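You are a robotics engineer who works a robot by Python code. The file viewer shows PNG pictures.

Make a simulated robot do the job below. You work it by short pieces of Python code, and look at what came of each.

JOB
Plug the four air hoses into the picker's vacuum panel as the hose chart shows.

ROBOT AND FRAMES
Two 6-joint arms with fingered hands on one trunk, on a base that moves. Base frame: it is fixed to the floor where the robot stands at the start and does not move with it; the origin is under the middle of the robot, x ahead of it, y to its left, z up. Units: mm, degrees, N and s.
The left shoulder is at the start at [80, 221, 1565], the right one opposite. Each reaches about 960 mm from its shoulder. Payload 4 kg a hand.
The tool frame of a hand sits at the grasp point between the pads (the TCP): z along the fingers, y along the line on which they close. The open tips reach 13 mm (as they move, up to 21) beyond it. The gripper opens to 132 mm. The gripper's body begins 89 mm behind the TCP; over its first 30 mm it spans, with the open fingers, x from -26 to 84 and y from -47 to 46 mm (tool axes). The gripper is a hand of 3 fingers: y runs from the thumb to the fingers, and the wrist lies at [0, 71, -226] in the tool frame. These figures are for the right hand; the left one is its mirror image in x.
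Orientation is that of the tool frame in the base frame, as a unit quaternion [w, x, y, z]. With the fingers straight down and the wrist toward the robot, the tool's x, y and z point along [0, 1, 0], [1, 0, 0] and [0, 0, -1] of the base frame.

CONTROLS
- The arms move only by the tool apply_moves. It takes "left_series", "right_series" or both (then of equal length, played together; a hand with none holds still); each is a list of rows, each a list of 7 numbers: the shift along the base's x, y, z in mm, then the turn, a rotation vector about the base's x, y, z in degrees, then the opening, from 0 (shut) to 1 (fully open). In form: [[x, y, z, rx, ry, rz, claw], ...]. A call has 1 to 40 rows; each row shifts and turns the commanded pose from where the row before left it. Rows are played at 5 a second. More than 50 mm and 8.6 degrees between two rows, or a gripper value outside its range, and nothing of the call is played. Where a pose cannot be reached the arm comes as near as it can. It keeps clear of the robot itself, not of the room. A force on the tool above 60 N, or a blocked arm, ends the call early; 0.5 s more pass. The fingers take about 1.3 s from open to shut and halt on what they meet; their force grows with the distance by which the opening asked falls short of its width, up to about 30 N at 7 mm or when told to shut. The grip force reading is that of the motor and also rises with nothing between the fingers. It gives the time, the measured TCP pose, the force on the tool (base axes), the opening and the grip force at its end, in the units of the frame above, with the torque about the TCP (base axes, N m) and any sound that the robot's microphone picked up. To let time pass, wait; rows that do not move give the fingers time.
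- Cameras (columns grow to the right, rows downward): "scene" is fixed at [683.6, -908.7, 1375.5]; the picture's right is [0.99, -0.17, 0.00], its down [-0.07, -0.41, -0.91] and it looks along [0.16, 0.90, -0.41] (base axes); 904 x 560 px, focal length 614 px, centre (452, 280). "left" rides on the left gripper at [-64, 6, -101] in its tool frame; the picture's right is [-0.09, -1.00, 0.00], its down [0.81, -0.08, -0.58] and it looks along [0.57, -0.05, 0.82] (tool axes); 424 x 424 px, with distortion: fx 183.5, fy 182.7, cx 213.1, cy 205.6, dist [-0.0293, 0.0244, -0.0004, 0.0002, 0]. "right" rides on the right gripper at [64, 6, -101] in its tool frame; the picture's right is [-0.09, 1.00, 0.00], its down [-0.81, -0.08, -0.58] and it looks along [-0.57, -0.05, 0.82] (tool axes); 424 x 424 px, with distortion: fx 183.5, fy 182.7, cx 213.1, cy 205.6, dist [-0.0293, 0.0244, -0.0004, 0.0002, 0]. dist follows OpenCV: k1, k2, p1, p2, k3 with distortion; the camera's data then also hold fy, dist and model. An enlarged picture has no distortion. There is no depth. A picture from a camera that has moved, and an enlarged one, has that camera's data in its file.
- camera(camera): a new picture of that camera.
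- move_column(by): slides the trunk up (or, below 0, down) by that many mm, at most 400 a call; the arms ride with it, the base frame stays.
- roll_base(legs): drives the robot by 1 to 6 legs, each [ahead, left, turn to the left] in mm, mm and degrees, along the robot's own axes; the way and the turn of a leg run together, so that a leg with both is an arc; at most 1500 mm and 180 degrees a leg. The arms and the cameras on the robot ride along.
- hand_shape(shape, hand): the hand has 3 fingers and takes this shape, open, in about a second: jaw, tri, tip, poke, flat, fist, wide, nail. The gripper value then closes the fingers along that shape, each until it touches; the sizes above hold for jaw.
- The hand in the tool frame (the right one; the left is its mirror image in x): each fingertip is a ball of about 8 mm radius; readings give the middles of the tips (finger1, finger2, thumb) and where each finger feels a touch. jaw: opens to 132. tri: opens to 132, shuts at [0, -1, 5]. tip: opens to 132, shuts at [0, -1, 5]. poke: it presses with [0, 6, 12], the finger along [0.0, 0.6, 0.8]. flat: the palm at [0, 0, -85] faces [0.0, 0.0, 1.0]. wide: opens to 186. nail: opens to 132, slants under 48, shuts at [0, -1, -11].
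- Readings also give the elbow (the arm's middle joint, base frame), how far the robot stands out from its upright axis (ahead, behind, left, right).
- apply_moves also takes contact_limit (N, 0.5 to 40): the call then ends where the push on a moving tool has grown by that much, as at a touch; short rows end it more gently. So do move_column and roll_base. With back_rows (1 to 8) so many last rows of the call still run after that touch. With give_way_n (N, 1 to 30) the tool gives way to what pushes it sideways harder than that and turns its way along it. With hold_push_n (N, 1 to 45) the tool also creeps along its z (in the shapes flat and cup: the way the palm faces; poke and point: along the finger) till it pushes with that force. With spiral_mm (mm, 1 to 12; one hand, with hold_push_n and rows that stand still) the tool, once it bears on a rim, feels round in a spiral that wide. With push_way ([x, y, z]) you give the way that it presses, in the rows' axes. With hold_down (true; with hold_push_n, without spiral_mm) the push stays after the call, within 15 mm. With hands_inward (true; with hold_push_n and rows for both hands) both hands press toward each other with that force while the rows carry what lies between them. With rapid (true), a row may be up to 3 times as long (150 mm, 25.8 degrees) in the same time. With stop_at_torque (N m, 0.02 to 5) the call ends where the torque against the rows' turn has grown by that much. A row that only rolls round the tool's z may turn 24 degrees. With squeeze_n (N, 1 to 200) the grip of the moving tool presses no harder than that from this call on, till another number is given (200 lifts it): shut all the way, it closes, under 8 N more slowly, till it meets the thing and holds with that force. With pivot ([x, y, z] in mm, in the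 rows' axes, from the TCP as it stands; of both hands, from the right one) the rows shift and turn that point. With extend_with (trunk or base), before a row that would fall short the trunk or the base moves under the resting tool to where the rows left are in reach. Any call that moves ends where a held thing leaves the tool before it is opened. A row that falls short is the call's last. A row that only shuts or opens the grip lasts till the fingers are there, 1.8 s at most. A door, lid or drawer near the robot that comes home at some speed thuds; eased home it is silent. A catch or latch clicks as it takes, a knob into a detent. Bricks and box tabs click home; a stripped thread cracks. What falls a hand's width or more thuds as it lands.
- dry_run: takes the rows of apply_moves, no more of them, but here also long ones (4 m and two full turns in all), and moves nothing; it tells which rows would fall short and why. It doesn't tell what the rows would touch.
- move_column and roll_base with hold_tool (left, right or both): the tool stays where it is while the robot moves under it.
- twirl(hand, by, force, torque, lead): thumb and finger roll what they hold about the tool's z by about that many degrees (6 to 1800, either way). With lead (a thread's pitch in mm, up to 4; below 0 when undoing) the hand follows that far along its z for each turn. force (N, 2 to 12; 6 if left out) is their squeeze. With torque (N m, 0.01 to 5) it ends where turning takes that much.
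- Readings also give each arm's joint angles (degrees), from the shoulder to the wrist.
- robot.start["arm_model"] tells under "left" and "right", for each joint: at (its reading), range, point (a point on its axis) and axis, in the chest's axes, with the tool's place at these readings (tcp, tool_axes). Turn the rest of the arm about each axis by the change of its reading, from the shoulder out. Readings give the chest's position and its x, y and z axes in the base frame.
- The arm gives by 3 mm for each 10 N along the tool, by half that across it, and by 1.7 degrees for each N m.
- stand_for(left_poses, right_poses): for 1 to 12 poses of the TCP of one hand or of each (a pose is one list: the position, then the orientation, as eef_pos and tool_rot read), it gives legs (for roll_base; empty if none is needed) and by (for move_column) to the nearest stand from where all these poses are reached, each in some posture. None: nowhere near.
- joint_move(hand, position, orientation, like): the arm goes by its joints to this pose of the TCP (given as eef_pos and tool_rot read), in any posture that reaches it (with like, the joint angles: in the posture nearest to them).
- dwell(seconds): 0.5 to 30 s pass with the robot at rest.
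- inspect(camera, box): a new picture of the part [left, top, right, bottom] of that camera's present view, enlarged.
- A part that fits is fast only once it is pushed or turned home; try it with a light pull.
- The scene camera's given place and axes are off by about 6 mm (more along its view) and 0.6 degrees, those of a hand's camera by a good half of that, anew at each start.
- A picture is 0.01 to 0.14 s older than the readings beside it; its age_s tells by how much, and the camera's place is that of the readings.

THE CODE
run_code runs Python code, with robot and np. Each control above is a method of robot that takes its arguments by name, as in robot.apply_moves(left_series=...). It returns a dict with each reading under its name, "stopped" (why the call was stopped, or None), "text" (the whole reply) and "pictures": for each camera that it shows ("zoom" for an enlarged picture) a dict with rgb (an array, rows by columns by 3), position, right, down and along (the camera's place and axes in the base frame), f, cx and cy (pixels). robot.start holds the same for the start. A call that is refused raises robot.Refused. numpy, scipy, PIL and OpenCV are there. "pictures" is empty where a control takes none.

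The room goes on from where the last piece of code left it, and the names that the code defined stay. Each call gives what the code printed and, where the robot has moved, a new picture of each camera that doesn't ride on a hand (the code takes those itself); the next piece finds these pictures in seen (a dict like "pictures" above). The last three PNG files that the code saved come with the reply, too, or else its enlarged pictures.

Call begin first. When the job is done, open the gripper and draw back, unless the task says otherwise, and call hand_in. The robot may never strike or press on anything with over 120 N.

Request:
begin()

```text
The code runs in /workdir/runs/start0.
t: 0.0
left_eef_pos: [729.0, 221.0, 1034.5]
left_tool_rot: [0.175, 0.685, 0.685, 0.175]
left_contact_force: [0.4, 0.1, 0.2]
left_torque: [-0.02, 0.04, 0.03]
left_grip_width: 132.0
left_finger_force: 0.1
left_shape: jaw
left_fingertips: [[-11.9, 73.9, 4.4], [12.4, 73.2, 5.0], [0.7, -75.1, 3.9]]
left_joint angles: [0.0, 36.6, 0.0, 56.7, 0.0, -104.6, 0.0]
left_elbow: [334.3, 222.4, 1287.7]
right_eef_pos: [633.6, -255.1, 985.9]
right_tool_rot: [0.0, 0.707, 0.707, -0.002]
right_contact_force: [0.3, -0.2, 0.8]
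right_torque: [-0.02, 0.02, -0.03]
right_grip_width: 131.9
right_finger_force: 0.1
right_shape: jaw
right_fingertips: [[12.1, 74.8, 4.7], [-11.9, 73.3, 5.9], [0.0, -74.3, 3.8]]
right_joint angles: [3.2, 46.0, 0.0, 30.3, -2.3, -116.1, -3.5]
right_elbow: [371.8, -239.0, 1333.8]
trunk travel left (down, up): [-818.0, 22.0]
robot x, y, heading: [-2.6, -1.9, -0.2]
stands out: [807.0, 290.0, 292.0, 297.0]
chest position: [6.0, -0.1, 1565.8]
chest axes: [[1.0, 0.0, -0.0038], [0.0, 1.0, 0.0001], [0.0038, -0.0001, 1.0]]
at 0 s; pictures: scene
```

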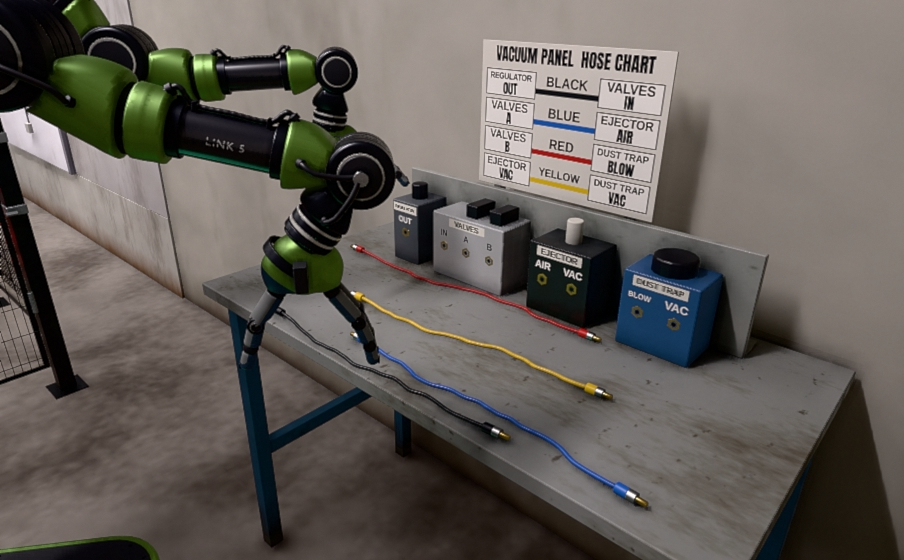

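```python
from PIL import Image
import json
print({k:v for k,v in robot.start.items() if k not in ('pictures','text')})
def save(p,name,scale=1):
    im=Image.fromarray(np.asarray(p['rgb']).astype(np.uint8))
    if scale!=1: im=im.resize((int(im.width*scale),int(im.height*scale)),Image.LANCZOS)
    im.save(name)
r=robot.inspect(camera='scene',box=[370,20,790,380]); save(r['pictures']['zoom'],'a.png')
print({k:(v if k!='rgb' else v.shape) for k,v in r['pictures']['zoom'].items()})
r=robot.camera(camera='left'); save(r['pictures']['left'],'b.png',2)
print({k:(v if k!='rgb' else v.shape) for k,v in r['pictures']['left'].items()})
r=robot.camera(camera='right'); save(r['pictures']['right'],'c.png',2)
print({k:(v if k!='rgb' else v.shape) for k,v in r['pictures']['right'].items()})
```

```text
{'stopped': None, 't': 0.0, 'left_eef_pos': [729.0, 221.0, 1034.5], 'left_tool_rot': [0.175, 0.685, 0.685, 0.175], 'left_contact_force': [0.4, 0.1, 0.2], 'left_torque': [-0.02, 0.04, 0.03], 'left_grip_width': 132.0, 'left_finger_force': 0.1, 'left_shape': 'jaw', 'left_fingertips': [[-11.9, 73.9, 4.4], [12.4, 73.2, 5.0], [0.7, -75.1, 3.9]], 'left_joint angles': [0.0, 36.6, 0.0, 56.7, 0.0, -104.6, 0.0], 'left_elbow': [334.3, 222.4, 1287.7], 'right_eef_pos': [633.6, -255.1, 985.9], 'right_tool_rot': [0.0, 0.707, 0.707, -0.002], 'right_contact_force': [0.3, -0.2, 0.8], 'right_torque': [-0.02, 0.02, -0.03], 'right_grip_width': 131.9, 'right_finger_force': 0.1, 'right_shape': 'jaw', 'right_fingertips': [[12.1, 74.8, 4.7], [-11.9, 73.3, 5.9], [0.0, -74.3, 3.8]], 'right_joint angles': [3.2, 46.0, 0.0, 30.3, -2.3, -116.1, -3.5], 'right_elbow': [371.8, -239.0, 1333.8], 'trunk travel left (down, up)': [-818.0, 22.0], 'robot x, y, heading': [-2.6, -1.9, -0.2], 'stands out': [807.0, 290.0, 292.0, 297.0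], 'chest position': [6.0, -0.1, 1565.8], 'chest axes': [[1.0, 0.0, -0.0038], [0.0, 1.0, 0.0001], [0.0038, -0.0001, 1.0]], 'arm_model': {'left': {'at': [0.0, 36.62, 0.0, 56.73, 0.0, -104.56, 0.0], 'range': [[-107.0, 107.0], [-66.0, 124.0], [0.0, 0.0], [2.0, 147.0], [-164.0, 164.0], [-115.0, 115.0], [-172.0, 172.0]], 'point': [[73.7, 221.0, 104.0], [74.1, 221.0, 0.4], [141.6, 221.0, -89.6], [329.3, 221.0, -277.0], [440.9, 221.0, -308.0], [673.0, 221.0, -293.5], [659.7, 220.9, -362.3]], 'axis': [[-0.0038, 0.0001, 1.0], [0.0, -1.0, 0.0001], [0.0, 0.0, 0.0], [0.0, -1.0, 0.0001], [-0.9981, 0.0, -0.0623], [0.0, -1.0, 0.0001], [0.1906, 0.0001, 0.9817]], 'slides': [False, False, False, False, False, False, False], 'tcp': [720.6, 220.9, -525.1], 'tool_axes': [[-0.0001, 1.0, -0.0001], [0.8745, 0.0001, 0.485], [0.485, 0.0, -0.8745]]}, 'right': {'at': [3.2, 45.96, 0.0, 30.3, -2.28, -116.07, -3.46], 'range': [[-107.0, 107.0], [-66.0, 124.0], [0.0, 0.0], [2.0, 147.0], [-164.0, 164.0], [-115.0, 115.0], [-172.0, 172.0]], 'point': [[73.7, -220.7, 104.1], [74.1, -220.7, 0.4], [155.2, -225.2, -77.5], [370.5, -237.2, -231.8], [467.9, -242.7, -294.3], [693.6, -255.3, -348.7], [649.0, -255.3, -402.6]], 'axis': [[0.0038, -0.0001, -1.0], [-0.0558, -0.9984, -0.0001], [0.0, 0.0, 0.0], [-0.0558, -0.9984, -0.0001], [0.9708, -0.0542, -0.2337], [-0.0465, -0.9982, 0.0386], [-0.6381, 0.0, -0.7699]], 'slides': [False, False, False, False, False, False, False], 'tcp': [624.3, -255.3, -574.7], 'tool_axes': [[0.0001, 1.0, -0.0001], [1.0, -0.0001, 0.0061], [0.0061, -0.0001, -1.0]]}}}
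{'position': array([ 683.6, -908.7, 1375.5]), 'right': array([ 0.9854, -0.1704,  0.    ]), 'down': array([-0.0704, -0.407 , -0.9107]), 'along': array([ 0.1552,  0.8974, -0.413 ]), 'f': 955.3, 'cx': 252.9, 'cy': 404.4, 'age_s': 0.111, 'rgb': (560, 904, 3)}
{'position': array([ 685.9,  155.6, 1126.5]), 'right': array([-0.8735, -0.0935, -0.4776]), 'down': array([-0.3429,  0.8146,  0.4678]), 'along': array([ 0.3453,  0.5725, -0.7436]), 'f': 183.5, 'cx': 213.1, 'cy': 205.6, 'fy': 182.7, 'dist': array([-0.0293,  0.0244, -0.0004,  0.0002,  0.    ]), 'model': 'radial', 'age_s': 0.024, 'rgb': (424, 424, 3)}
{'position': array([ 637.5, -191.6, 1086.4]), 'right': array([ 0.9957, -0.0928, -0.0021]), 'down': array([-0.0748, -0.8146,  0.5752]), 'along': array([-0.0551, -0.5726, -0.818 ]), 'f': 183.5, 'cx': 213.1, 'cy': 205.6, 'fy': 182.7, 'dist': array([-0.0293,  0.0244, -0.0004,  0.0002,  0.    ]), 'model': 'radial', 'age_s': 0.029, 'rgb': (424, 424, 3)}
at 0 s; pictures: a.png, b.png, c.png
```

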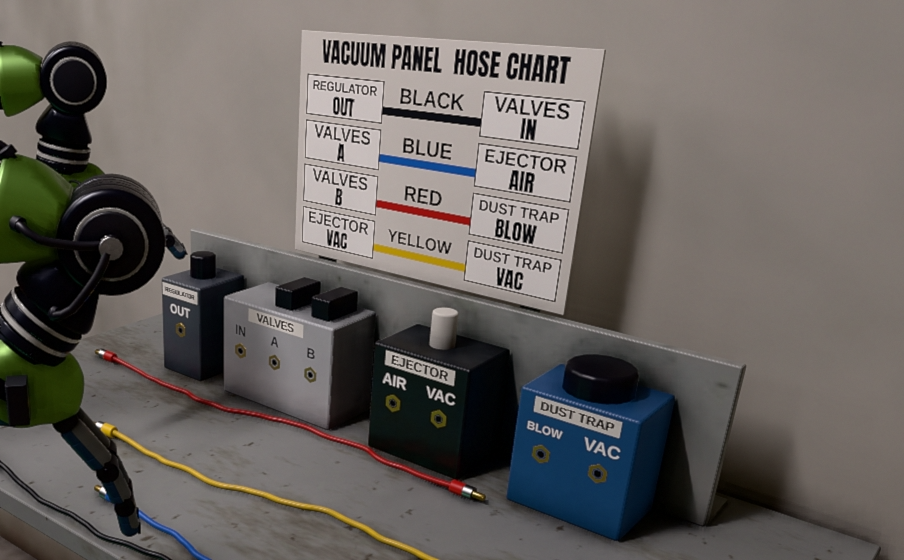

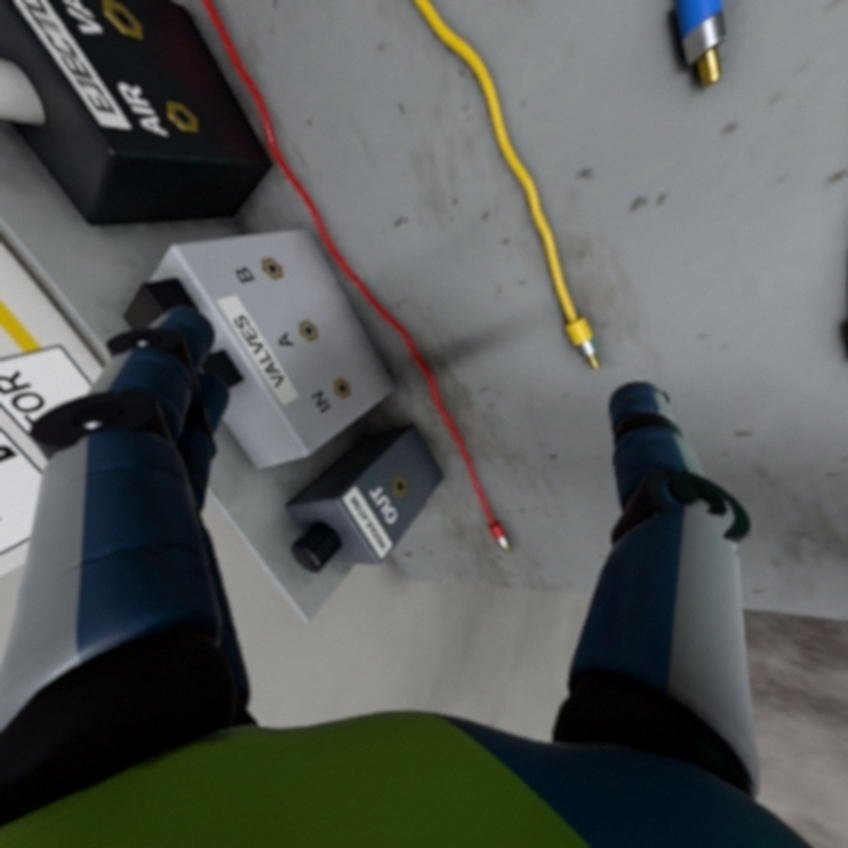

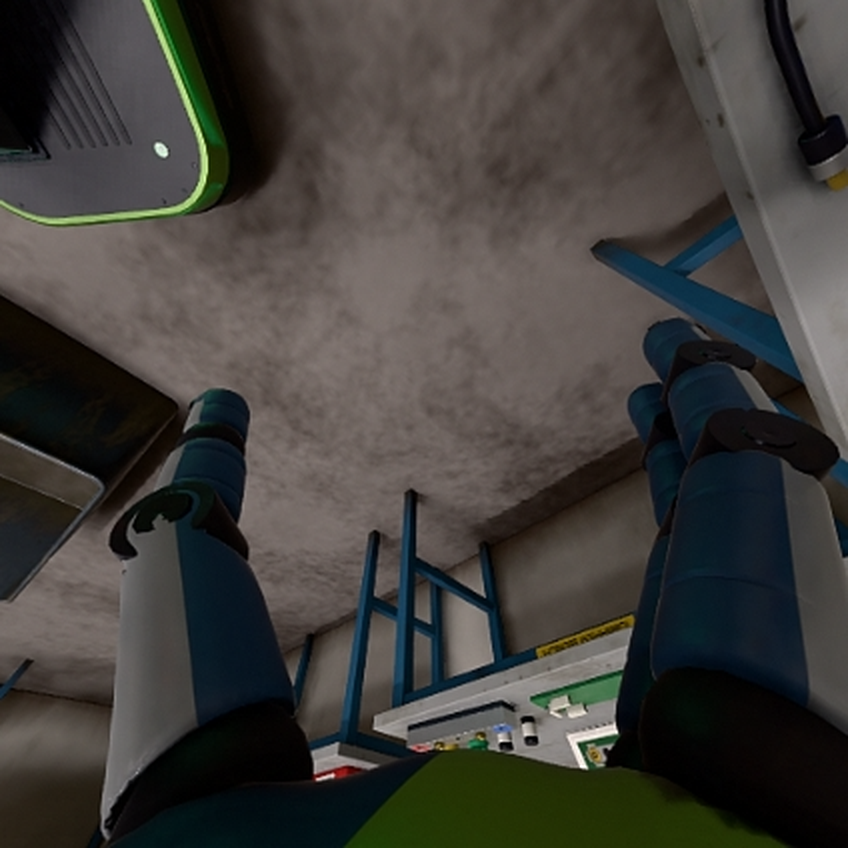

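```python
import cv2
from scipy.spatial.transform import Rotation as Rot
np.set_printoptions(precision=2,suppress=True,linewidth=160)
def ray(p,u,v):
    if 'dist' in p and p.get('dist') is not None:
        K=np.array([[p['f'],0,p['cx']],[0,p.get('fy',p['f']),p['cy']],[0,0,1]])
        x,y=cv2.undistortPoints(np.array([[[u,v]]],float),K,np.array(p['dist'],float))[0,0]
    else:
        x=(u-p['cx'])/p['f']; y=(v-p['cy'])/p.get('fy',p['f'])
    d=np.array(p['along'])+x*np.array(p['right'])+y*np.array(p['down'])
    return np.array(p['position'],float), d/np.linalg.norm(d)
def proj(p,X):
    X=np.asarray(X,float)-np.array(p['position'])
    x=X@p['right']/(X@p['along']); y=X@p['down']/(X@p['along'])
    if p.get('dist') is not None:
        k1,k2,p1,p2,k3=p['dist']; r2=x*x+y*y; g=1+k1*r2+k2*r2**2+k3*r2**3
        x,y=x*g+2*p1*x*y+p2*(r2+2*x*x), y*g+p1*(r2+2*y*y)+2*p2*x*y
    return np.array([p['f']*x+p['cx'],p.get('fy',p['f'])*y+p['cy']])
def tri(rays):
    A=np.zeros((3,3));b=np.zeros(3)
    for o,d in rays:
        M=np.eye(3)-np.outer(d,d);A+=M;b+=M@o
    X=np.linalg.solve(A,b)
    return X,[float(np.linalg.norm(np.cross(X-o,d)).round(1)) for o,d in rays]
def onz(p,u,v,z):
    o,d=ray(p,u,v); return o+d*(z-o[2])/d[2]
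def onplane(p,u,v,P0,n):
    o,d=ray(p,u,v); return o+d*((np.array(P0)-o)@n)/(d@n)
S0=robot.camera(camera='scene')['pictures']['scene']
L0=robot.camera(camera='left')['pictures']['left']
R0=robot.camera(camera='right')['pictures']['right']
pairs={'OUT':((404,231),(400,486)),'IN':((444.5,245),(342,387)),'A':((466.5,253),(308,330)),'B':((489,260.5),(272,268)),'AIR':((542,279),(182,117)),'EVAC':((571,289.5),(125,18)),'redL':((352,246.5),(508,549)),'yelL':((351,294),(596,366))}
for k,(a,b) in pairs.items():
    print(k,tri([ray(S0,*a),ray(L0,b[0]/2,b[1]/2)]))
print(tri([ray(S0,509,438),ray(R0,840/2,188/2)]))
Z1=robot.inspect(camera='scene',box=[380,180,580,310])['pictures']['zoom']; save(Z1,'a.png')
Z2=robot.inspect(camera='scene',box=[520,230,730,370])['pictures']['zoom']; save(Z2,'b.png')
Z3=robot.inspect(camera='scene',box=[450,370,690,530])['pictures']['zoom']; save(Z3,'c.png')
```

```text
OUT (array([806.86, 431.64, 895.51]), [5.5, 5.5])
IN (array([886.35, 347.6 , 886.7 ]), [3.6, 3.6])
A (array([926.83, 300.42, 883.87]), [3.9, 3.9])
B (array([964.94, 251.07, 883.63]), [3.5, 3.5])
AIR (array([1048.21,  148.14,  880.79]), [3.8, 3.8])
EVAC (array([1088.68,   95.09,  878.81]), [3.2, 3.2])
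redL (array([688.19, 551.97, 815.79]), [6.8, 6.8])
yelL (array([676.37, 288.44, 808.63]), [3.8, 3.8])
(array([ 884.22, -235.35,  818.  ]), [4.0, 4.0])
at 0 s; pictures: a.png, b.png, c.png
```

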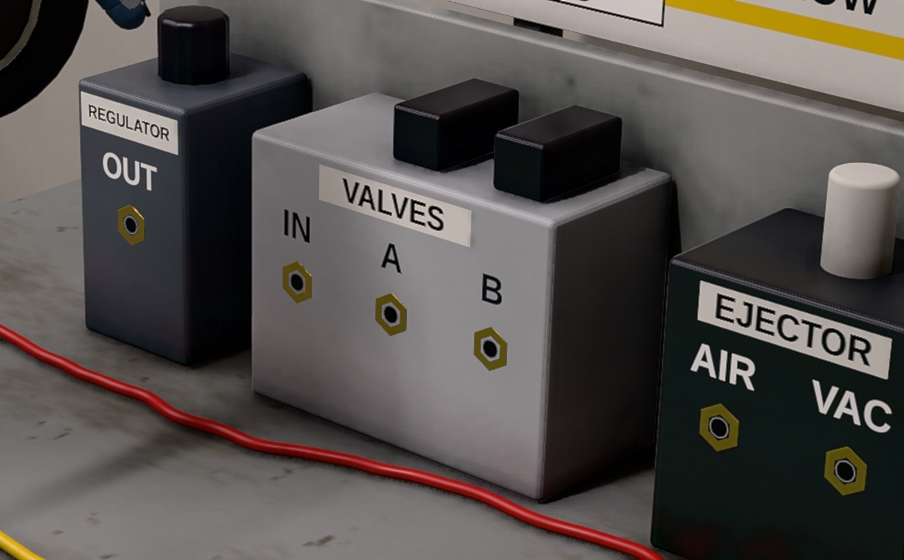

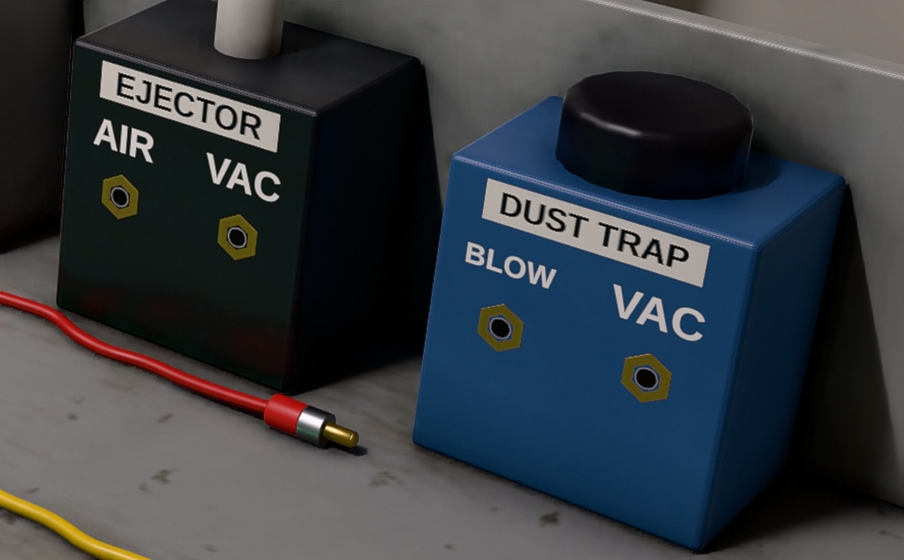

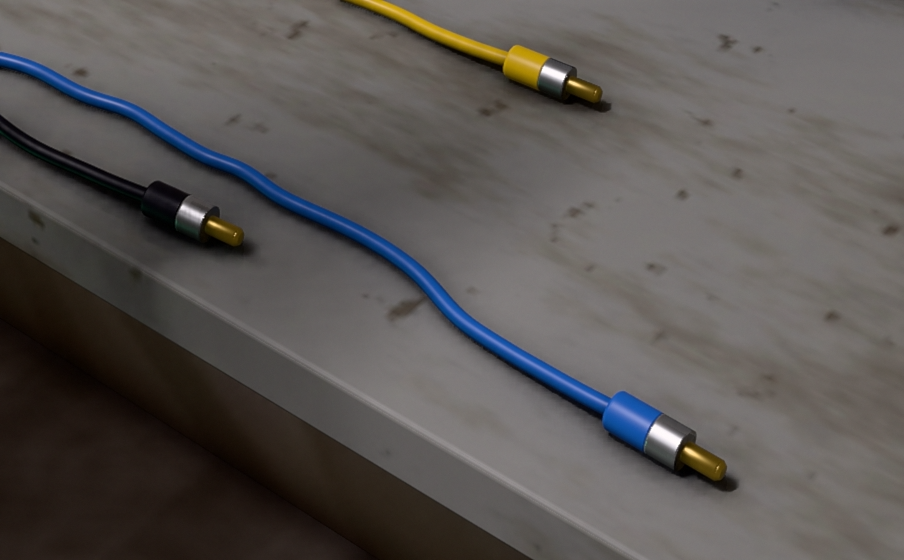

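```python
zt=803
th=np.radians(40)
U=np.array([np.cos(th),np.sin(th),0]);V=np.array([-np.sin(th),np.cos(th),0]);W=np.array([0,0,1.])
def T(X): X=np.asarray(X); return np.array([X@U,X@V,X[2]])
def B(t): return t[0]*U+t[1]*V+t[2]*W
for k,px in {'tableFL':(202,284),'tableBR':(856,372),'front2':(570,553),'right2':(742,558)}.items():
    X=onz(S0,*px,zt); print(k,X,T(X))
for k,px in {'redL':(352,246.5),'redR':(601,340),'yelL':(351,294),'yelR':(613,398),'bluL':(350,335),'bluR':(649,505),'blkR':(509,438),'blkL':(277,310)}.items():
    X=onz(S0,*px,zt+9); print(k,X,T(X))
for k,(a,b) in pairs.items():
    print(k,T(tri([ray(S0,*a),ray(L0,b[0]/2,b[1]/2)])[0]))
P0=np.array([1048,148,881])
for k,px in {'OUT':(404,231),'IN':(444.5,245),'A':(466.5,253),'B':(489,260.5),'AIR':(542,279),'EVAC':(571,289.5),'BLOW':(637,311.5),'DVAC':(673.5,324.5)}.items():
    X=onplane(S0,*px,P0,U); print(k,X,T(X))
print('robot',T([0,0,0]))
print(robot.start['text'])
```

```text
tableFL [346.86 408.84 803.  ] [528.5   90.23 803.  ]
tableBR [1509.81 -153.97  803.  ] [ 1057.61 -1088.43   803.  ]
front2 [ 902.88 -430.09  803.  ] [ 415.19 -909.83  803.  ]
right2 [1091.97 -469.8   803.  ] [  534.52 -1061.79   803.  ]
redL [681.39 560.62 812.  ] [882.34  -8.54 812.  ]
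redR [1118.49    7.63  812.  ] [ 861.72 -713.11  812.  ]
yelL [672.59 281.47 812.  ] [ 696.16 -216.72  812.  ]
yelR [1066.95 -166.44  812.  ] [ 710.35 -813.33  812.  ]
bluL [666.76 104.5  812.  ] [ 577.94 -348.53  812.  ]
bluR [1019.82 -385.24  812.  ] [ 533.6  -950.64  812.  ]
blkR [ 882.56 -232.42  812.  ] [ 526.68 -745.34  812.  ]
blkL [524.65 231.97 812.  ] [ 551.01 -159.54  812.  ]
OUT [ 895.54 -187.98  895.51]
IN [ 902.41 -303.46  886.7 ]
A [ 903.1  -365.62  883.87]
B [ 900.57 -427.92  883.63]
AIR [ 898.2  -560.3   880.79]
EVAC [ 895.1  -626.95  878.81]
redL [881.98 -19.52 815.79]
yelL [ 703.54 -213.8   808.63]
OUT [803.38 439.53 889.02] [ 897.95 -179.7   889.02]
IN [883.44 344.12 885.2 ] [ 897.95 -304.25  885.2 ]
A [923.66 296.18 882.37] [ 897.95 -366.83  882.37]
B [962.64 249.73 881.16] [ 897.95 -427.47  881.16]
AIR [1046.84  149.38  876.79] [ 897.95 -558.46  876.79]
EVAC [1088.92   99.23  873.83] [ 897.95 -623.93  873.83]
BLOW [1175.37   -3.79  871.37] [ 897.95 -758.42  871.37]
DVAC [1218.57  -55.28  868.61] [ 897.95 -825.63  868.61]
robot [0. 0. 0.]
t: 0.0
left_eef_pos: [729.0, 221.0, 1034.5]
left_tool_rot: [0.175, 0.685, 0.685, 0.175]
left_contact_force: [0.4, 0.1, 0.2]
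left_torque: [-0.02, 0.04, 0.03]
left_grip_width: 132.0
left_finger_force: 0.1
left_shape: jaw
left_fingertips: [[-11.9, 73.9, 4.4], [12.4, 73.2, 5.0], [0.7, -75.1, 3.9]]
left_joint angles: [0.0, 36.6, 0.0, 56.7, 0.0, -104.6, 0.0]
left_elbow: [334.3, 222.4, 1287.7]
right_eef_pos: [633.6, -255.1, 985.9]
right_tool_rot: [0.0, 0.707, 0.707, -0.002]
right_contact_force: [0.3, -0.2, 0.8]
right_torque: [-0.02, 0.02, -0.03]
right_grip_width: 131.9
right_finger_force: 0.1
right_shape: jaw
right_fingertips: [[12.1, 74.8, 4.7], [-11.9, 73.3, 5.9], [0.0, -74.3, 3.8]]
right_joint angles: [3.2, 46.0, 0.0, 30.3, -2.3, -116.1, -3.5]
right_elbow: [371.8, -239.0, 1333.8]
trunk travel left (down, up): [-818.0, 22.0]
robot x, y, heading: [-2.6, -1.9, -0.2]
stands out: [807.0, 290.0, 292.0, 297.0]
chest position: [6.0, -0.1, 1565.8]
chest axes: [[1.0, 0.0, -0.0038], [0.0, 1.0, 0.0001], [0.0038, -0.0001, 1.0]]
at 0 s; pictures: none, as the robot has not moved
```

```python
state={}
def upd(r):
    for k,v in r.items():
        if k not in('pictures','text'): state[k]=v
    return r
upd(robot.start)
def pose(h):
    q=state[h+'_tool_rot']; return np.array(state[h+'_eef_pos'],float), Rot.from_quat([q[1],q[2],q[3],q[0]])
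def brief(r,h):
    p,R=pose(h)
    print(h,'T',T(p),'F',T(r[h+'_contact_force']),'tq',T(r[h+'_torque']),'w',r[h+'_grip_width'],'ff',r[h+'_finger_force'],'stop',r['stopped'],'J',r[h+'_joint angles'])
r=upd(robot.apply_moves(right_series=[[-20,-20,20,0,-2,0,1]]*5,left_series=[[-20,0,20,0,0,0,1]]*5))
print(r['text'])
R1=robot.camera(camera='right')['pictures']['right']; save(R1,'a.png',2)
```

```text
t: 1.9
left_eef_pos: [709.3, 218.6, 1054.4]
left_tool_rot: [0.174, 0.686, 0.685, 0.173]
left_contact_force: [-0.1, -0.8, 1.1]
left_torque: [-0.01, 0.0, 0.01]
left_grip_width: 132.0
left_finger_force: 0.0
left_shape: jaw
left_fingertips: [[-11.9, 73.9, 4.4], [12.4, 73.2, 5.0], [0.7, -75.1, 3.9]]
left_joint angles: [-0.1, 32.8, 0.0, 66.6, 0.0, -110.6, 0.2]
left_elbow: [314.0, 220.1, 1269.5]
right_eef_pos: [632.7, -256.9, 984.6]
right_tool_rot: [-0.001, 0.707, 0.707, -0.002]
right_contact_force: [-0.3, 0.3, 0.5]
right_torque: [0.01, 0.0, 0.01]
right_grip_width: 131.9
right_finger_force: 0.1
right_shape: jaw
right_fingertips: [[12.1, 74.8, 4.7], [-11.9, 73.3, 5.9], [0.0, -74.3, 3.8]]
right_joint angles: [3.3, 46.2, 0.0, 29.8, -2.3, -115.9, -3.5]
right_elbow: [379.6, -238.3, 1334.3]
right hand out of reach, approached as far as the arm can: row 1 (row 1: joint 5 at its end (1 is at the shoulder); short by 33.0 mm and 2.0 degrees)
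left joints allow a turn about the tool's z of: [170.0, -170.0]
right joints allow a turn about the tool's z of: [170.0, -170.0]
trunk travel left (down, up): [-818.0, 22.0]
robot x, y, heading: [-2.6, -1.9, -0.2]
stands out: [788.0, 290.0, 293.0, 298.0]
chest position: [6.0, -0.1, 1565.8]
chest axes: [[1.0, 0.0, -0.0038], [0.0, 1.0, 0.0001], [0.0038, -0.0001, 1.0]]
at 2 s; pictures: scene, a.png
```

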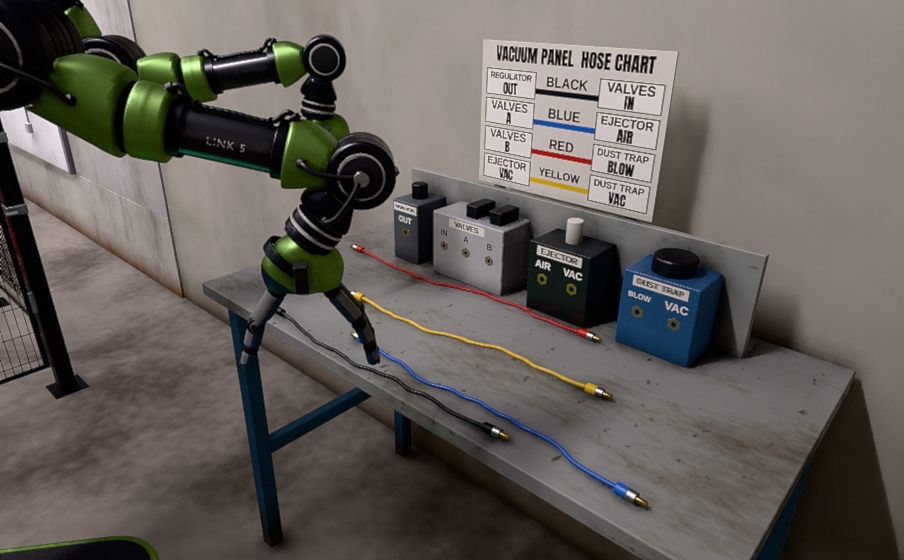

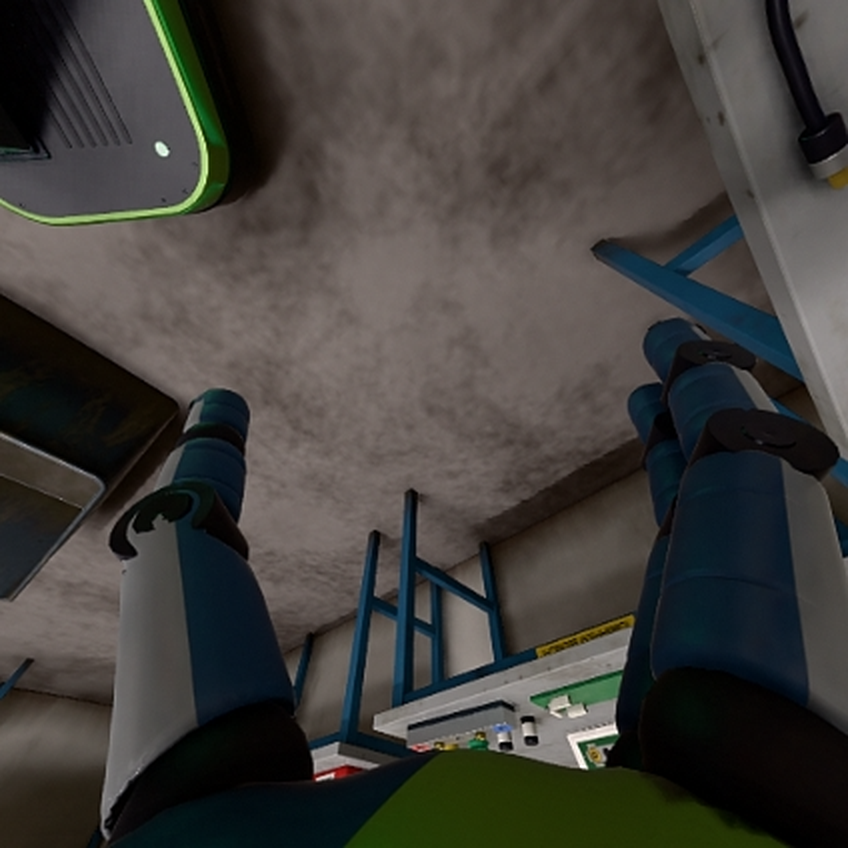

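```python
cmd={}
grip={'left':1.0,'right':1.0}
def rows_to(h,p1,R1,g=None,step=40,astep=7,p0=None,R0=None,nmin=1):
    if p0 is None: p0,R0=pose(h)
    if R1 is None: R1=R0
    g=grip[h] if g is None else g
    dp=np.asarray(p1,float)-p0; rv=(R1*R0.inv()).as_rotvec(degrees=True)
    n=int(max(nmin,np.ceil(np.linalg.norm(dp)/step),np.ceil(np.linalg.norm(rv)/astep)))
    return [[*map(float,dp/n),*map(float,rv/n),float(g)] for _ in range(n)]
def extra(r):
    keys=('t:','left_','right_','trunk travel','robot x','stands out','chest ','left joints allow','right joints allow')
    return [l for l in r['text'].split('\n') if l.strip() and not l.startswith(keys)]
def play(h,rows,quiet=False,**kw):
    r=upd(robot.apply_moves(**{h+'_series':rows},**kw)); grip[h]=rows[-1][6]
    if not quiet: brief(r,h)
    for l in extra(r): print('  !',l)
    return r
def goto(h,p1,R1=None,g=None,step=40,astep=7,check=True,quiet=False,nmin=1,**kw):
    rows=rows_to(h,p1,R1,g,step,astep,nmin=nmin)
    if check:
        d=robot.dry_run(**{h+'_series':rows[:40]})
        if 'short' in d['text'] : print('DRY:',d['text'])
        if 'short by' in d['text']: raise RuntimeError('would fall short')
    while rows:
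        r=play(h,rows[:40],quiet,**kw); rows=rows[40:]
        if r['stopped']: break
    return r
def cam(h): return robot.camera(camera=h)['pictures'][h]
def zoom(h,box): return robot.inspect(camera=h,box=[int(round(b)) for b in box])['pictures']['zoom']
p,R=pose('right')
R1_=Rot.from_rotvec([0,-35,0],degrees=True)*R
print(robot.dry_run(right_series=rows_to('right',p+[40,-80,80],R1_))['text'])
```

```text
right hand would fall short: row 1, 2, 3, 4, 5 (row 1: joint 5 at its end (1 is at the shoulder); short by 23.0 mm and 7.0 degrees; another posture of the arm reaches the last pose; with extend_with the robot looks for a place from which the rows are in reach)
right fingertips at the last pose, as now bent (base frame): [[731.0, -324.0, 1106.0], [731.0, -348.0, 1106.0], [609.0, -336.0, 1021.0]]
at 2 s; pictures: scene
```

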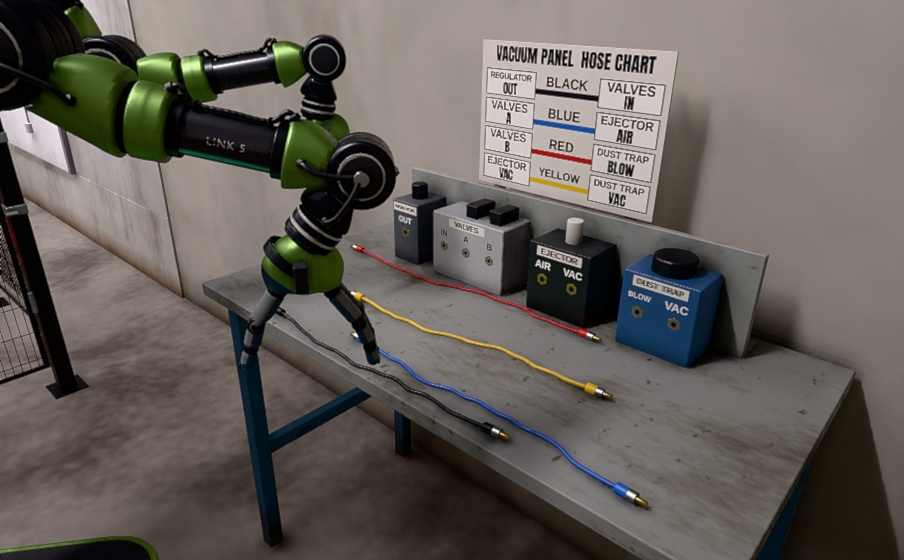

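```python
from scipy.optimize import least_squares
AM=robot.start['arm_model']
def fk(h,q):
    m=AM[h]; p=np.array(m['tcp']); R=np.array(m['tool_axes']).T
    R=Rot.from_matrix(R)
    for i in range(6,-1,-1):
        a=np.array(m['axis'][i])
        if np.linalg.norm(a)<.5: continue
        r=Rot.from_rotvec(a/np.linalg.norm(a)*(q[i]-m['at'][i]),degrees=True)
        c=np.array(m['point'][i]); p=c+r.apply(p-c); R=r*R
    return p,R
def chest():
    return np.array(state['chest position']),Rot.from_matrix(np.array(state['chest axes']).T)
def ik(h,p,R,q0=None,ch=None):
    cp,cR=ch or chest()
    pl=cR.inv().apply(np.asarray(p)-cp); Rl=cR.inv()*R
    q0=np.array(state[h+'_joint angles'] if q0 is None else q0,float)
    idx=[0,1,3,4,5,6]
    def f(x):
        q=np.zeros(7);q[idx]=x;a,b=fk(h,q)
        return np.r_[a-pl,(b*Rl.inv()).as_rotvec()*300]
    s=least_squares(f,q0[idx]); q=np.zeros(7);q[idx]=s.x
    return q,np.linalg.norm(s.fun)
def ori(h,az,tilt=0,pitch=0):
    # az: azimuth of the plug in the table frame (0 = into the panel, +90 = left); camera behind the plug
    a=np.radians(az);t=np.radians(tilt)
    d=np.cos(a)*U+np.sin(a)*V
    z=-np.cos(t)*W+np.sin(t)*d
    x=np.cos(t)*d+np.sin(t)*W
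    if h=='right': x=-x
    return Rot.from_matrix(np.c_[x,np.cross(z,x),z])
for h in('left','right'): print(ik(h,*pose(h)),state[h+'_joint angles'])
for ru in (40,100):
  for cz in (1566,1400):
    ch=(B([ru+6,-480,cz]),Rot.from_euler('z',40,degrees=True))
    print('robot u',ru,'chest',cz)
    for h,t,az in [('right',(862,-690,812),-90),('right',(705,-790,812),-90),('right',(535,-920,812),-90),('right',(527,-720,812),-90),('right',(870,-303,880),0),('right',(870,-825,880),0),('left',(880,-40,812),90),('left',(570,-380,812),90),('left',(550,-190,812),90),('left',(870,-180,880),0),('left',(870,-625,880),0)]:
        print(h,t,*ik(h,B(t),ori(h,az,25),ch=ch,q0=[0,40,0,40,0,-90,0]))
```

```text
(array([  -0.19,   33.8 ,    0.  ,   64.36,    0.08, -109.76,    0.1 ]), np.float64(1.4012921067439688e-11)) [-0.1, 32.8, 0.0, 66.6, 0.0, -110.6, 0.2]
(array([   3.28,   51.09,    0.  ,   19.39,   -2.33, -110.66,   -3.28]), np.float64(4.655861891943323e-12)) [3.3, 46.2, 0.0, 29.8, -2.3, -115.9, -3.5]
robot u 40 chest 1566
right (862, -690, 812) [ -6.46  48.09   0.    12.13 -14.1  -82.09  14.93] 216.2228540365384
right (705, -790, 812) [  0.27  42.72   0.    12.13 -18.71 -85.79  12.6 ] 109.91252421667342
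right (535, -920, 812) [ 14.65  36.05   0.    12.13 -28.37 -84.73   6.15] 19.192748255822096
right (527, -720, 812) [ -9.01  35.19   0.    12.13 -12.6  -91.11  22.76] 9.251140061003573
right (870, -303, 880) [-33.74  50.88   0.    12.13 -47.27 -61.26 -26.71] 189.81511553696208
right (870, -825, 880) [  5.56  46.56   0.    12.12 -59.08 -41.89 -46.39] 87.94905860562065
left (880, -40, 812) [ 10.01  48.44   0.    12.1  -24.67 -76.81   2.88] 233.6065516997137
left (570, -380, 812) [-22.39  39.12   0.    12.09  -3.02 -91.52  31.18] 53.52499505947712
left (550, -190, 812) [ -2.82  36.1    0.    12.1  -16.87 -89.75  18.  ] 18.846979387430707
left (870, -180, 880) [  1.67  46.5    0.    12.1  -58.39 -44.42 -44.22] 85.6740237378329
left (870, -625, 880) [-31.91  50.42   0.    12.1  -48.01 -60.85 -27.57] 176.7278237009757
robot u 40 chest 1400
right (862, -690, 812) [ -7.09  58.05   0.    12.13 -15.14 -97.47  13.89] 145.88173976190808
right (705, -790, 812) [  -0.42   53.42    0.     12.13  -19.47 -104.11   10.56] 30.737533929776188
right (535, -920, 812) [  14.35   19.07    0.     69.94  -34.04 -122.22  -15.01] 5.023066046619135e-13
right (527, -720, 812) [  -9.08   16.01    0.     74.36  -17.58 -133.85   11.08] 4.0668518926433707e-13
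right (870, -303, 880) [-34.57  61.05   0.    12.13 -45.52 -72.5  -34.02] 120.55114628632842
right (870, -825, 880) [  4.75  58.16   0.    12.13 -49.41 -53.59 -60.93] 6.993665209578855
left (880, -40, 812) [  9.21  58.15   0.    12.1  -25.63 -90.77   0.05] 162.1693559602222
left (570, -380, 812) [ -22.61   31.72    0.     49.98   -3.68 -127.8    30.77] 1.3263155883150414e-11
left (550, -190, 812) [  -3.01   19.1     0.     69.9   -22.37 -130.5     4.02] 4.0546830747192496e-13
left (870, -180, 880) [  0.79  58.14   0.    12.1  -49.71 -56.53 -58.05] 5.125288460482331
left (870, -625, 880) [-32.77  60.74   0.    12.1  -46.01 -72.36 -35.21] 106.57443835849553
robot u 100 chest 1566
right (862, -690, 812) [ -7.17  46.35   0.    12.13 -13.66 -84.3   16.35] 176.2048802200814
right (705, -790, 812) [  0.02  40.36   0.    12.13 -18.62 -87.4   13.93] 73.2047843189191
right (535, -920, 812) [ 16.31  21.84   0.    35.26 -29.54 -93.9    0.83] 9.552403586408271e-13
right (527, -720, 812) [ -10.38   16.85    0.     43.19  -12.07 -104.78   21.28] 1.9742033070199844e-09
right (870, -303, 880) [-36.61  49.64   0.    12.13 -46.33 -64.51 -24.8 ] 153.07625874988818
right (870, -825, 880) [  5.68  44.46   0.    12.13 -59.73 -42.96 -45.7 ] 43.58737030104265
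left (880, -40, 812) [ 10.54  46.77   0.    12.1  -25.07 -78.67   3.33] 192.8478822095158
left (570, -380, 812) [-25.14  36.52   0.    12.09  -1.06 -92.35  34.1 ] 22.719101889611675
left (550, -190, 812) [  -3.42   21.25    0.     36.22  -16.85 -100.82   16.04] 1.832372988392616e-13
left (870, -180, 880) [  1.36  44.39   0.    12.1  -58.97 -45.92 -43.24] 41.439240890374116
left (870, -625, 880) [-34.74  49.1    0.    12.1  -47.13 -64.13 -25.64] 139.38056674638028
robot u 100 chest 1400
right (862, -690, 812) [  -7.79   56.61    0.     12.13  -14.57 -100.91   15.39] 103.27102631113777
right (705, -790, 812) [  -0.59   41.06    0.     33.37  -20.67 -116.05    7.72] 8.976274148363961e-13
right (535, -920, 812) [  16.28    9.36    0.     83.35  -36.44 -124.12  -19.44] 1.0655471226407605e-12
right (527, -720, 812) [ -10.36    6.37    0.     87.13  -17.34 -137.22   11.49] 2.3345002134884547e-13
right (870, -303, 880) [-37.52  60.29   0.    12.13 -44.8  -77.21 -32.42] 82.54162716261779
right (870, -825, 880) [  5.15  36.58   0.    53.11 -41.39 -67.59 -77.34] 3.122597309607834e-13
left (880, -40, 812) [  9.7   56.84   0.    12.1  -25.96 -93.88   0.29] 118.95092189898817
left (570, -380, 812) [ -25.22   20.48    0.     67.88   -1.45 -134.57   33.82] 5.471070971384834e-11
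left (550, -190, 812) [  -3.42    9.06    0.     83.73  -23.38 -134.15    2.54] 9.892531438796007e-10
left (870, -180, 880) [  0.81  36.03   0.    54.08 -42.52 -70.81 -74.19] 2.265071057364137e-13
left (870, -625, 880) [-35.68  59.93   0.    12.1  -45.35 -77.16 -33.63] 67.84970168339333
at 2 s; pictures: none, as the robot has not moved
```

```python
def fkw(h,q,ch=None):
    cp,cR=ch or chest(); p,R=fk(h,q); return cp+cR.apply(p),cR*R
def jrows(h,q1,g=None,step=40,astep=7):
    q0,_=ik(h,*pose(h)); q1=np.array(q1,float); g=grip[h] if g is None else g
    for n in range(1,200):
        P=[fkw(h,q0+(q1-q0)*i/n) for i in range(n+1)]
        rows=[[*map(float,b[0]-a[0]),*map(float,(b[1]*a[1].inv()).as_rotvec(degrees=True)),float(g)] for a,b in zip(P,P[1:])]
        A=np.array(rows)
        if np.linalg.norm(A[:,:3],axis=1).max()<=step and np.linalg.norm(A[:,3:6],axis=1).max()<=astep: return rows,P
rows,P=jrows('right',[10,25,0,65,0,-100,0])
print(len(rows),[x[0].round() for x in P])
print(robot.dry_run(right_series=rows)['text'])
r=play('right',rows)
print(r['text'])
R1=cam('right'); save(R1,'a.png',2)
```

```text
5 [array([ 633., -257.,  985.]), array([ 645., -270.,  972.]), array([ 654., -283.,  964.]), array([ 659., -297.,  962.]), array([ 660., -310.,  965.]), array([ 658., -323.,  973.])]
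every row is in reach
right fingertips at the last pose, as now bent (base frame): [[720.0, -322.0, 1010.0], [716.0, -345.0, 1010.0], [591.0, -311.0, 935.0]]
right T [ 291.16 -668.44  976.4 ] F [-0.1   0.35 -0.2 ] tq [0.01 0.01 0.  ] w 131.9 ff 0.1 stop None J [10.4, 23.1, 0.0, 68.8, 0.1, -101.5, -0.6]
t: 4.3
left_eef_pos: [709.0, 218.1, 1054.4]
left_tool_rot: [0.174, 0.686, 0.685, 0.173]
left_contact_force: [-0.1, -0.6, 0.2]
left_torque: [0.05, 0.02, -0.01]
left_grip_width: 132.0
left_finger_force: 0.1
left_shape: jaw
left_fingertips: [[-11.9, 73.9, 4.4], [12.4, 73.2, 5.0], [0.7, -75.1, 3.9]]
left_joint angles: [-0.2, 32.9, 0.0, 66.4, 0.0, -110.6, 0.2]
left_elbow: [314.0, 220.1, 1269.5]
right_eef_pos: [652.7, -324.9, 976.4]
right_tool_rot: [0.199, 0.738, 0.622, 0.17]
right_contact_force: [-0.3, 0.2, -0.2]
right_torque: [0.0, 0.01, 0.0]
right_grip_width: 131.9
right_finger_force: 0.1
right_shape: jaw
right_fingertips: [[12.1, 74.8, 4.7], [-11.9, 73.3, 5.9], [0.0, -74.3, 3.8]]
right_joint angles: [10.4, 23.1, 0.0, 68.8, 0.1, -101.5, -0.6]
right_elbow: [259.2, -253.6, 1231.6]
right joints allow a turn about the tool's z of: [170.0, -160.0]
trunk travel left (down, up): [-818.0, 22.0]
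robot x, y, heading: [-2.6, -1.9, -0.2]
stands out: [788.0, 290.0, 292.0, 362.0]
chest position: [5.4, -1.1, 1565.6]
chest axes: [[1.0, 0.0, -0.0033], [0.0, 1.0, 0.0002], [0.0033, -0.0002, 1.0]]
at 4 s; pictures: scene, a.png
```

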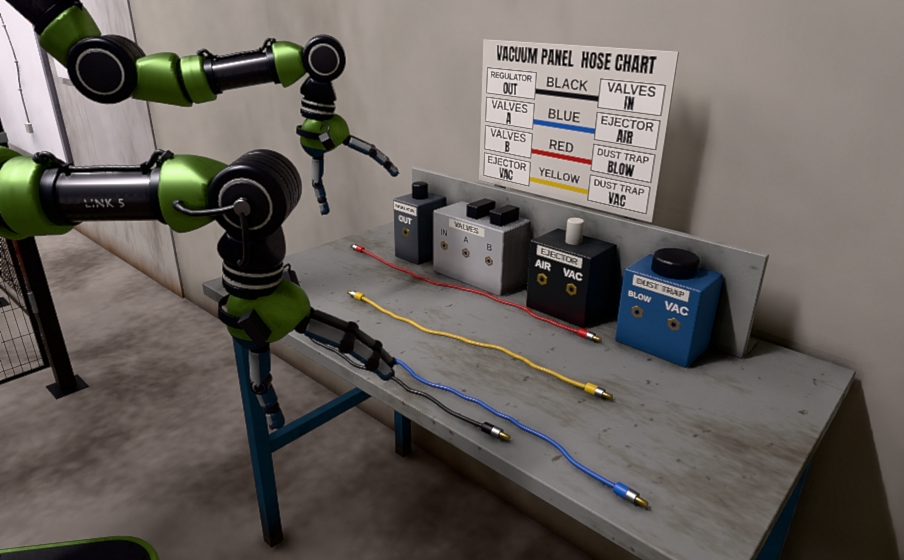

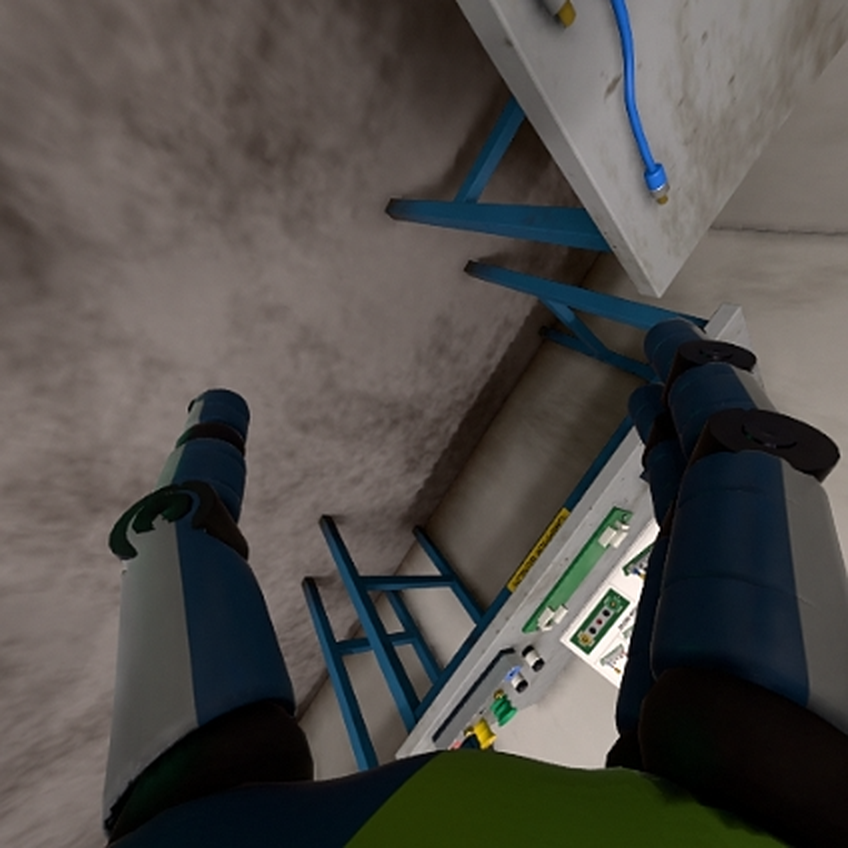

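```python
print('box',T(onz(R0,89,201,0)),T(onz(R0,0,148,0)))
print('leg R',T(onz(R1,194,104,0)),'leg L',T(onz(S0,272,545,0)))
print('table corner FR',T(onz(R1,657/2,292/2,803)),'edge',T(onz(R1,465/2,0,803)))
for z in (200,250,300): print('base',z,onz(R0,113,80,z),onz(R0,100,106,z),onz(R0,78,0,z),onz(S0,150,545,z))
print('bluR',tri([ray(S0,649,505),ray(R1,662/2,201/2)]),T(tri([ray(S0,649,505),ray(R1,662/2,201/2)])[0]))
rng=np.array(AM['right']['range'])
def margin(q): 
    idx=[0,1,3,4,5,6]; m=np.minimum(q[idx]-rng[idx,0],rng[idx,1]-q[idx]); m[2]=min(m[2],q[3]-20); return m.min()
def chp(ru,rv,hd,cz): 
    return (B([ru+6*np.cos(np.radians(hd)),rv+6*np.sin(np.radians(hd)),cz]),Rot.from_euler('z',40+hd,degrees=True))
for hd in (0,-20,-40):
 for cz in (1560,1480,1400):
  for du in (450,550,650,750):
    # shoulder-based placement: plug ahead of the right shoulder by du
    ch=chp(0,0,hd,cz); t=ch[0]+ch[1].apply([du,-221,0]); t[2]=812
    q,e=ik('right',t,ori('right',-90,25),ch=ch,q0=[0,30,0,50,0,-90,0])
    t[2]=880
    q2,e2=ik('right',t,ori('right',0,25),ch=ch,q0=[0,30,0,50,-40,-70,-60])
    print(hd,cz,du,q.round(),round(e),'|',q2.round(),round(e2))
```

```text
box [-779.06 -430.45    0.  ] [-769.39   94.5     0.  ]
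leg R [  539.77 -1031.89     0.  ] leg L [571.7   53.29   0.  ]
table corner FR [  489.46 -1066.14   803.  ] edge [ 487.77 -689.17  803.  ]
base 200 [ 235.71 -160.6   200.  ] [ 142.14 -244.25  200.  ] [215.45  46.95 200.  ] [158.88 266.18 200.  ]
base 250 [ 258.37 -162.34  250.  ] [ 170.08 -241.28  250.  ] [239.25  33.49 250.  ] [181.2  216.21 250.  ]
base 300 [ 281.03 -164.09  300.  ] [ 198.02 -238.31  300.  ] [263.06  20.03 300.  ] [203.52 166.24 300.  ]
bluR (array([1020.37, -385.33,  814.27]), [1.9, 1.9]) [ 533.96 -951.06  814.27]
0 1560 450 [ -12.   25.    0.   32.  -11. -102.   23.] 0 | [-14. -12.   0.  91. -47. -74. -55.] 0
0 1560 550 [-10.  39.   0.  12. -12. -91.  22.] 45 | [-11.   3.   0.  76. -47. -71. -57.] 0
0 1560 650 [ -8.  43.   0.  12. -13. -88.  19.] 105 | [ -8.  21.   0.  51. -49. -65. -53.] 0
0 1560 750 [ -6.  46.   0.  12. -14. -85.  16.] 168 | [ -6.  44.   0.  12. -57. -52. -39.] 30
0 1480 450 [ -12.   14.    0.   63.  -12. -122.   19.] 0 | [-14. -14.   0. 107. -45. -83. -65.] 0
0 1480 550 [ -10.   44.    0.   12.  -12. -101.   22.] 2 | [-11.   1.   0.  92. -44. -80. -67.] 0
0 1480 650 [ -8.  48.   0.  12. -14. -97.  18.] 64 | [ -8.  17.   0.  71. -45. -76. -66.] 0
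0 1480 750 [ -7.  51.   0.  12. -15. -93.  15.] 130 | [ -7.  39.   0.  35. -48. -65. -56.] 0
0 1400 450 [ -12.   12.    0.   81.  -15. -136.   14.] 0 | [-14. -14.   0. 119. -45. -92. -74.] 0
0 1400 550 [ -10.   30.    0.   53.  -15. -127.   15.] 0 | [-11.   1.   0. 105. -44. -90. -77.] 0
0 1400 650 [  -8.   53.    0.   12.  -14. -106.   18.] 29 | [ -8.  16.   0.  85. -43. -85. -75.] 0
0 1400 750 [  -7.   56.    0.   12.  -15. -101.   15.] 98 | [ -7.  34.   0.  58. -44. -77. -69.] 0
-20 1560 450 [ -16.   16.    0.   46.  -22. -102.    8.] 0 | [ -7. -16.   0.  94. -43. -54. -75.] 0
-20 1560 550 [-12.  37.   0.  12. -24. -87.  10.] 27 | [ -5.  -1.   0.  80. -42. -53. -77.] 0
-20 1560 650 [-10.  42.   0.  12. -25. -84.   6.] 86 | [ -4.  16.   0.  58. -44. -49. -74.] 0
-20 1560 750 [ -8.  45.   0.  12. -26. -81.   3.] 149 | [ -3.  44.   0.  12. -61. -36. -52.] 16
-20 1480 450 [ -16.    9.    0.   71.  -25. -119.    0.] 0 | [ -7. -18.   0. 110. -38. -64. -85.] 0
-20 1480 550 [ -13.   29.    0.   41.  -25. -109.    2.] 0 | [ -5.  -3.   0.  96. -37. -64. -88.] 0
-20 1480 650 [-10.  47.   0.  12. -25. -93.   5.] 43 | [ -4.  13.   0.  77. -37. -61. -86.] 0
-20 1480 750 [ -8.  50.   0.  12. -26. -88.   2.] 109 | [ -3.  32.   0.  47. -42. -52. -79.] 0
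-20 1400 450 [ -16.    6.    0.   87.  -30. -131.   -7.] 0 | [ -7. -18.   0. 123. -35. -75. -94.] 0
-20 1400 550 [ -13.   23.    0.   64.  -29. -124.   -7.] 0 | [ -5.  -2.   0. 108. -34. -75. -96.] 0
-20 1400 650 [ -11.   52.    0.   12.  -26. -102.    3.] 7 | [ -4.  13.   0.  90. -34. -72. -95.] 0
-20 1400 750 [ -9.  55.   0.  12. -27. -97.  -0.] 75 | [ -3.  30.   0.  65. -36. -64. -90.] 0
-40 1560 450 [-18.   8.   0.  56. -33. -98.  -8.] 0 | [   2.  -17.    0.   95.  -26.  -37. -108.] 0
-40 1560 550 [-14.  36.   0.  12. -35. -81.  -1.] 6 | [   1.   -2.    0.   81.  -26.  -38. -108.] 0
-40 1560 650 [-11.  40.   0.  12. -36. -78.  -5.] 63 | [   1.   15.    0.   60.  -29.  -35. -104.] 0
-40 1560 750 [ -9.  44.   0.  12. -37. -74.  -9.] 126 | [  1.  43.   0.  12. -56. -20. -74.] 12
-40 1480 450 [ -18.    2.    0.   78.  -35. -111.  -17.] 0 | [   2.  -19.    0.  110.  -20.  -49. -115.] 0
-40 1480 550 [ -14.   20.    0.   55.  -36. -104.  -16.] 0 | [   1.   -4.    0.   97.  -20.  -51. -115.] 0
-40 1480 650 [-12.  45.   0.  12. -36. -86.  -8.] 19 | [   1.   12.    0.   78.  -21.  -48. -113.] 0
-40 1480 750 [ -9.  49.   0.  12. -37. -81. -11.] 84 | [   1.   31.    0.   49.  -26.  -39. -108.] 0
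-40 1400 450 [ -18.    1.    0.   94.  -40. -122.  -26.] 0 | [   2.  -19.    0.  123.  -17.  -62. -120.] 0
-40 1400 550 [ -14.   16.    0.   74.  -40. -116.  -26.] 0 | [   1.   -3.    0.  109.  -18.  -64. -120.] 0
-40 1400 650 [ -12.   36.    0.   42.  -38. -106.  -20.] 0 | [   1.   12.    0.   91.  -18.  -61. -119.] 0
-40 1400 750 [-10.  54.   0.  12. -37. -89. -14.] 48 | [   1.   28.    0.   67.  -20.  -53. -116.] 0
at 4 s; pictures: none, as the robot has not moved
```

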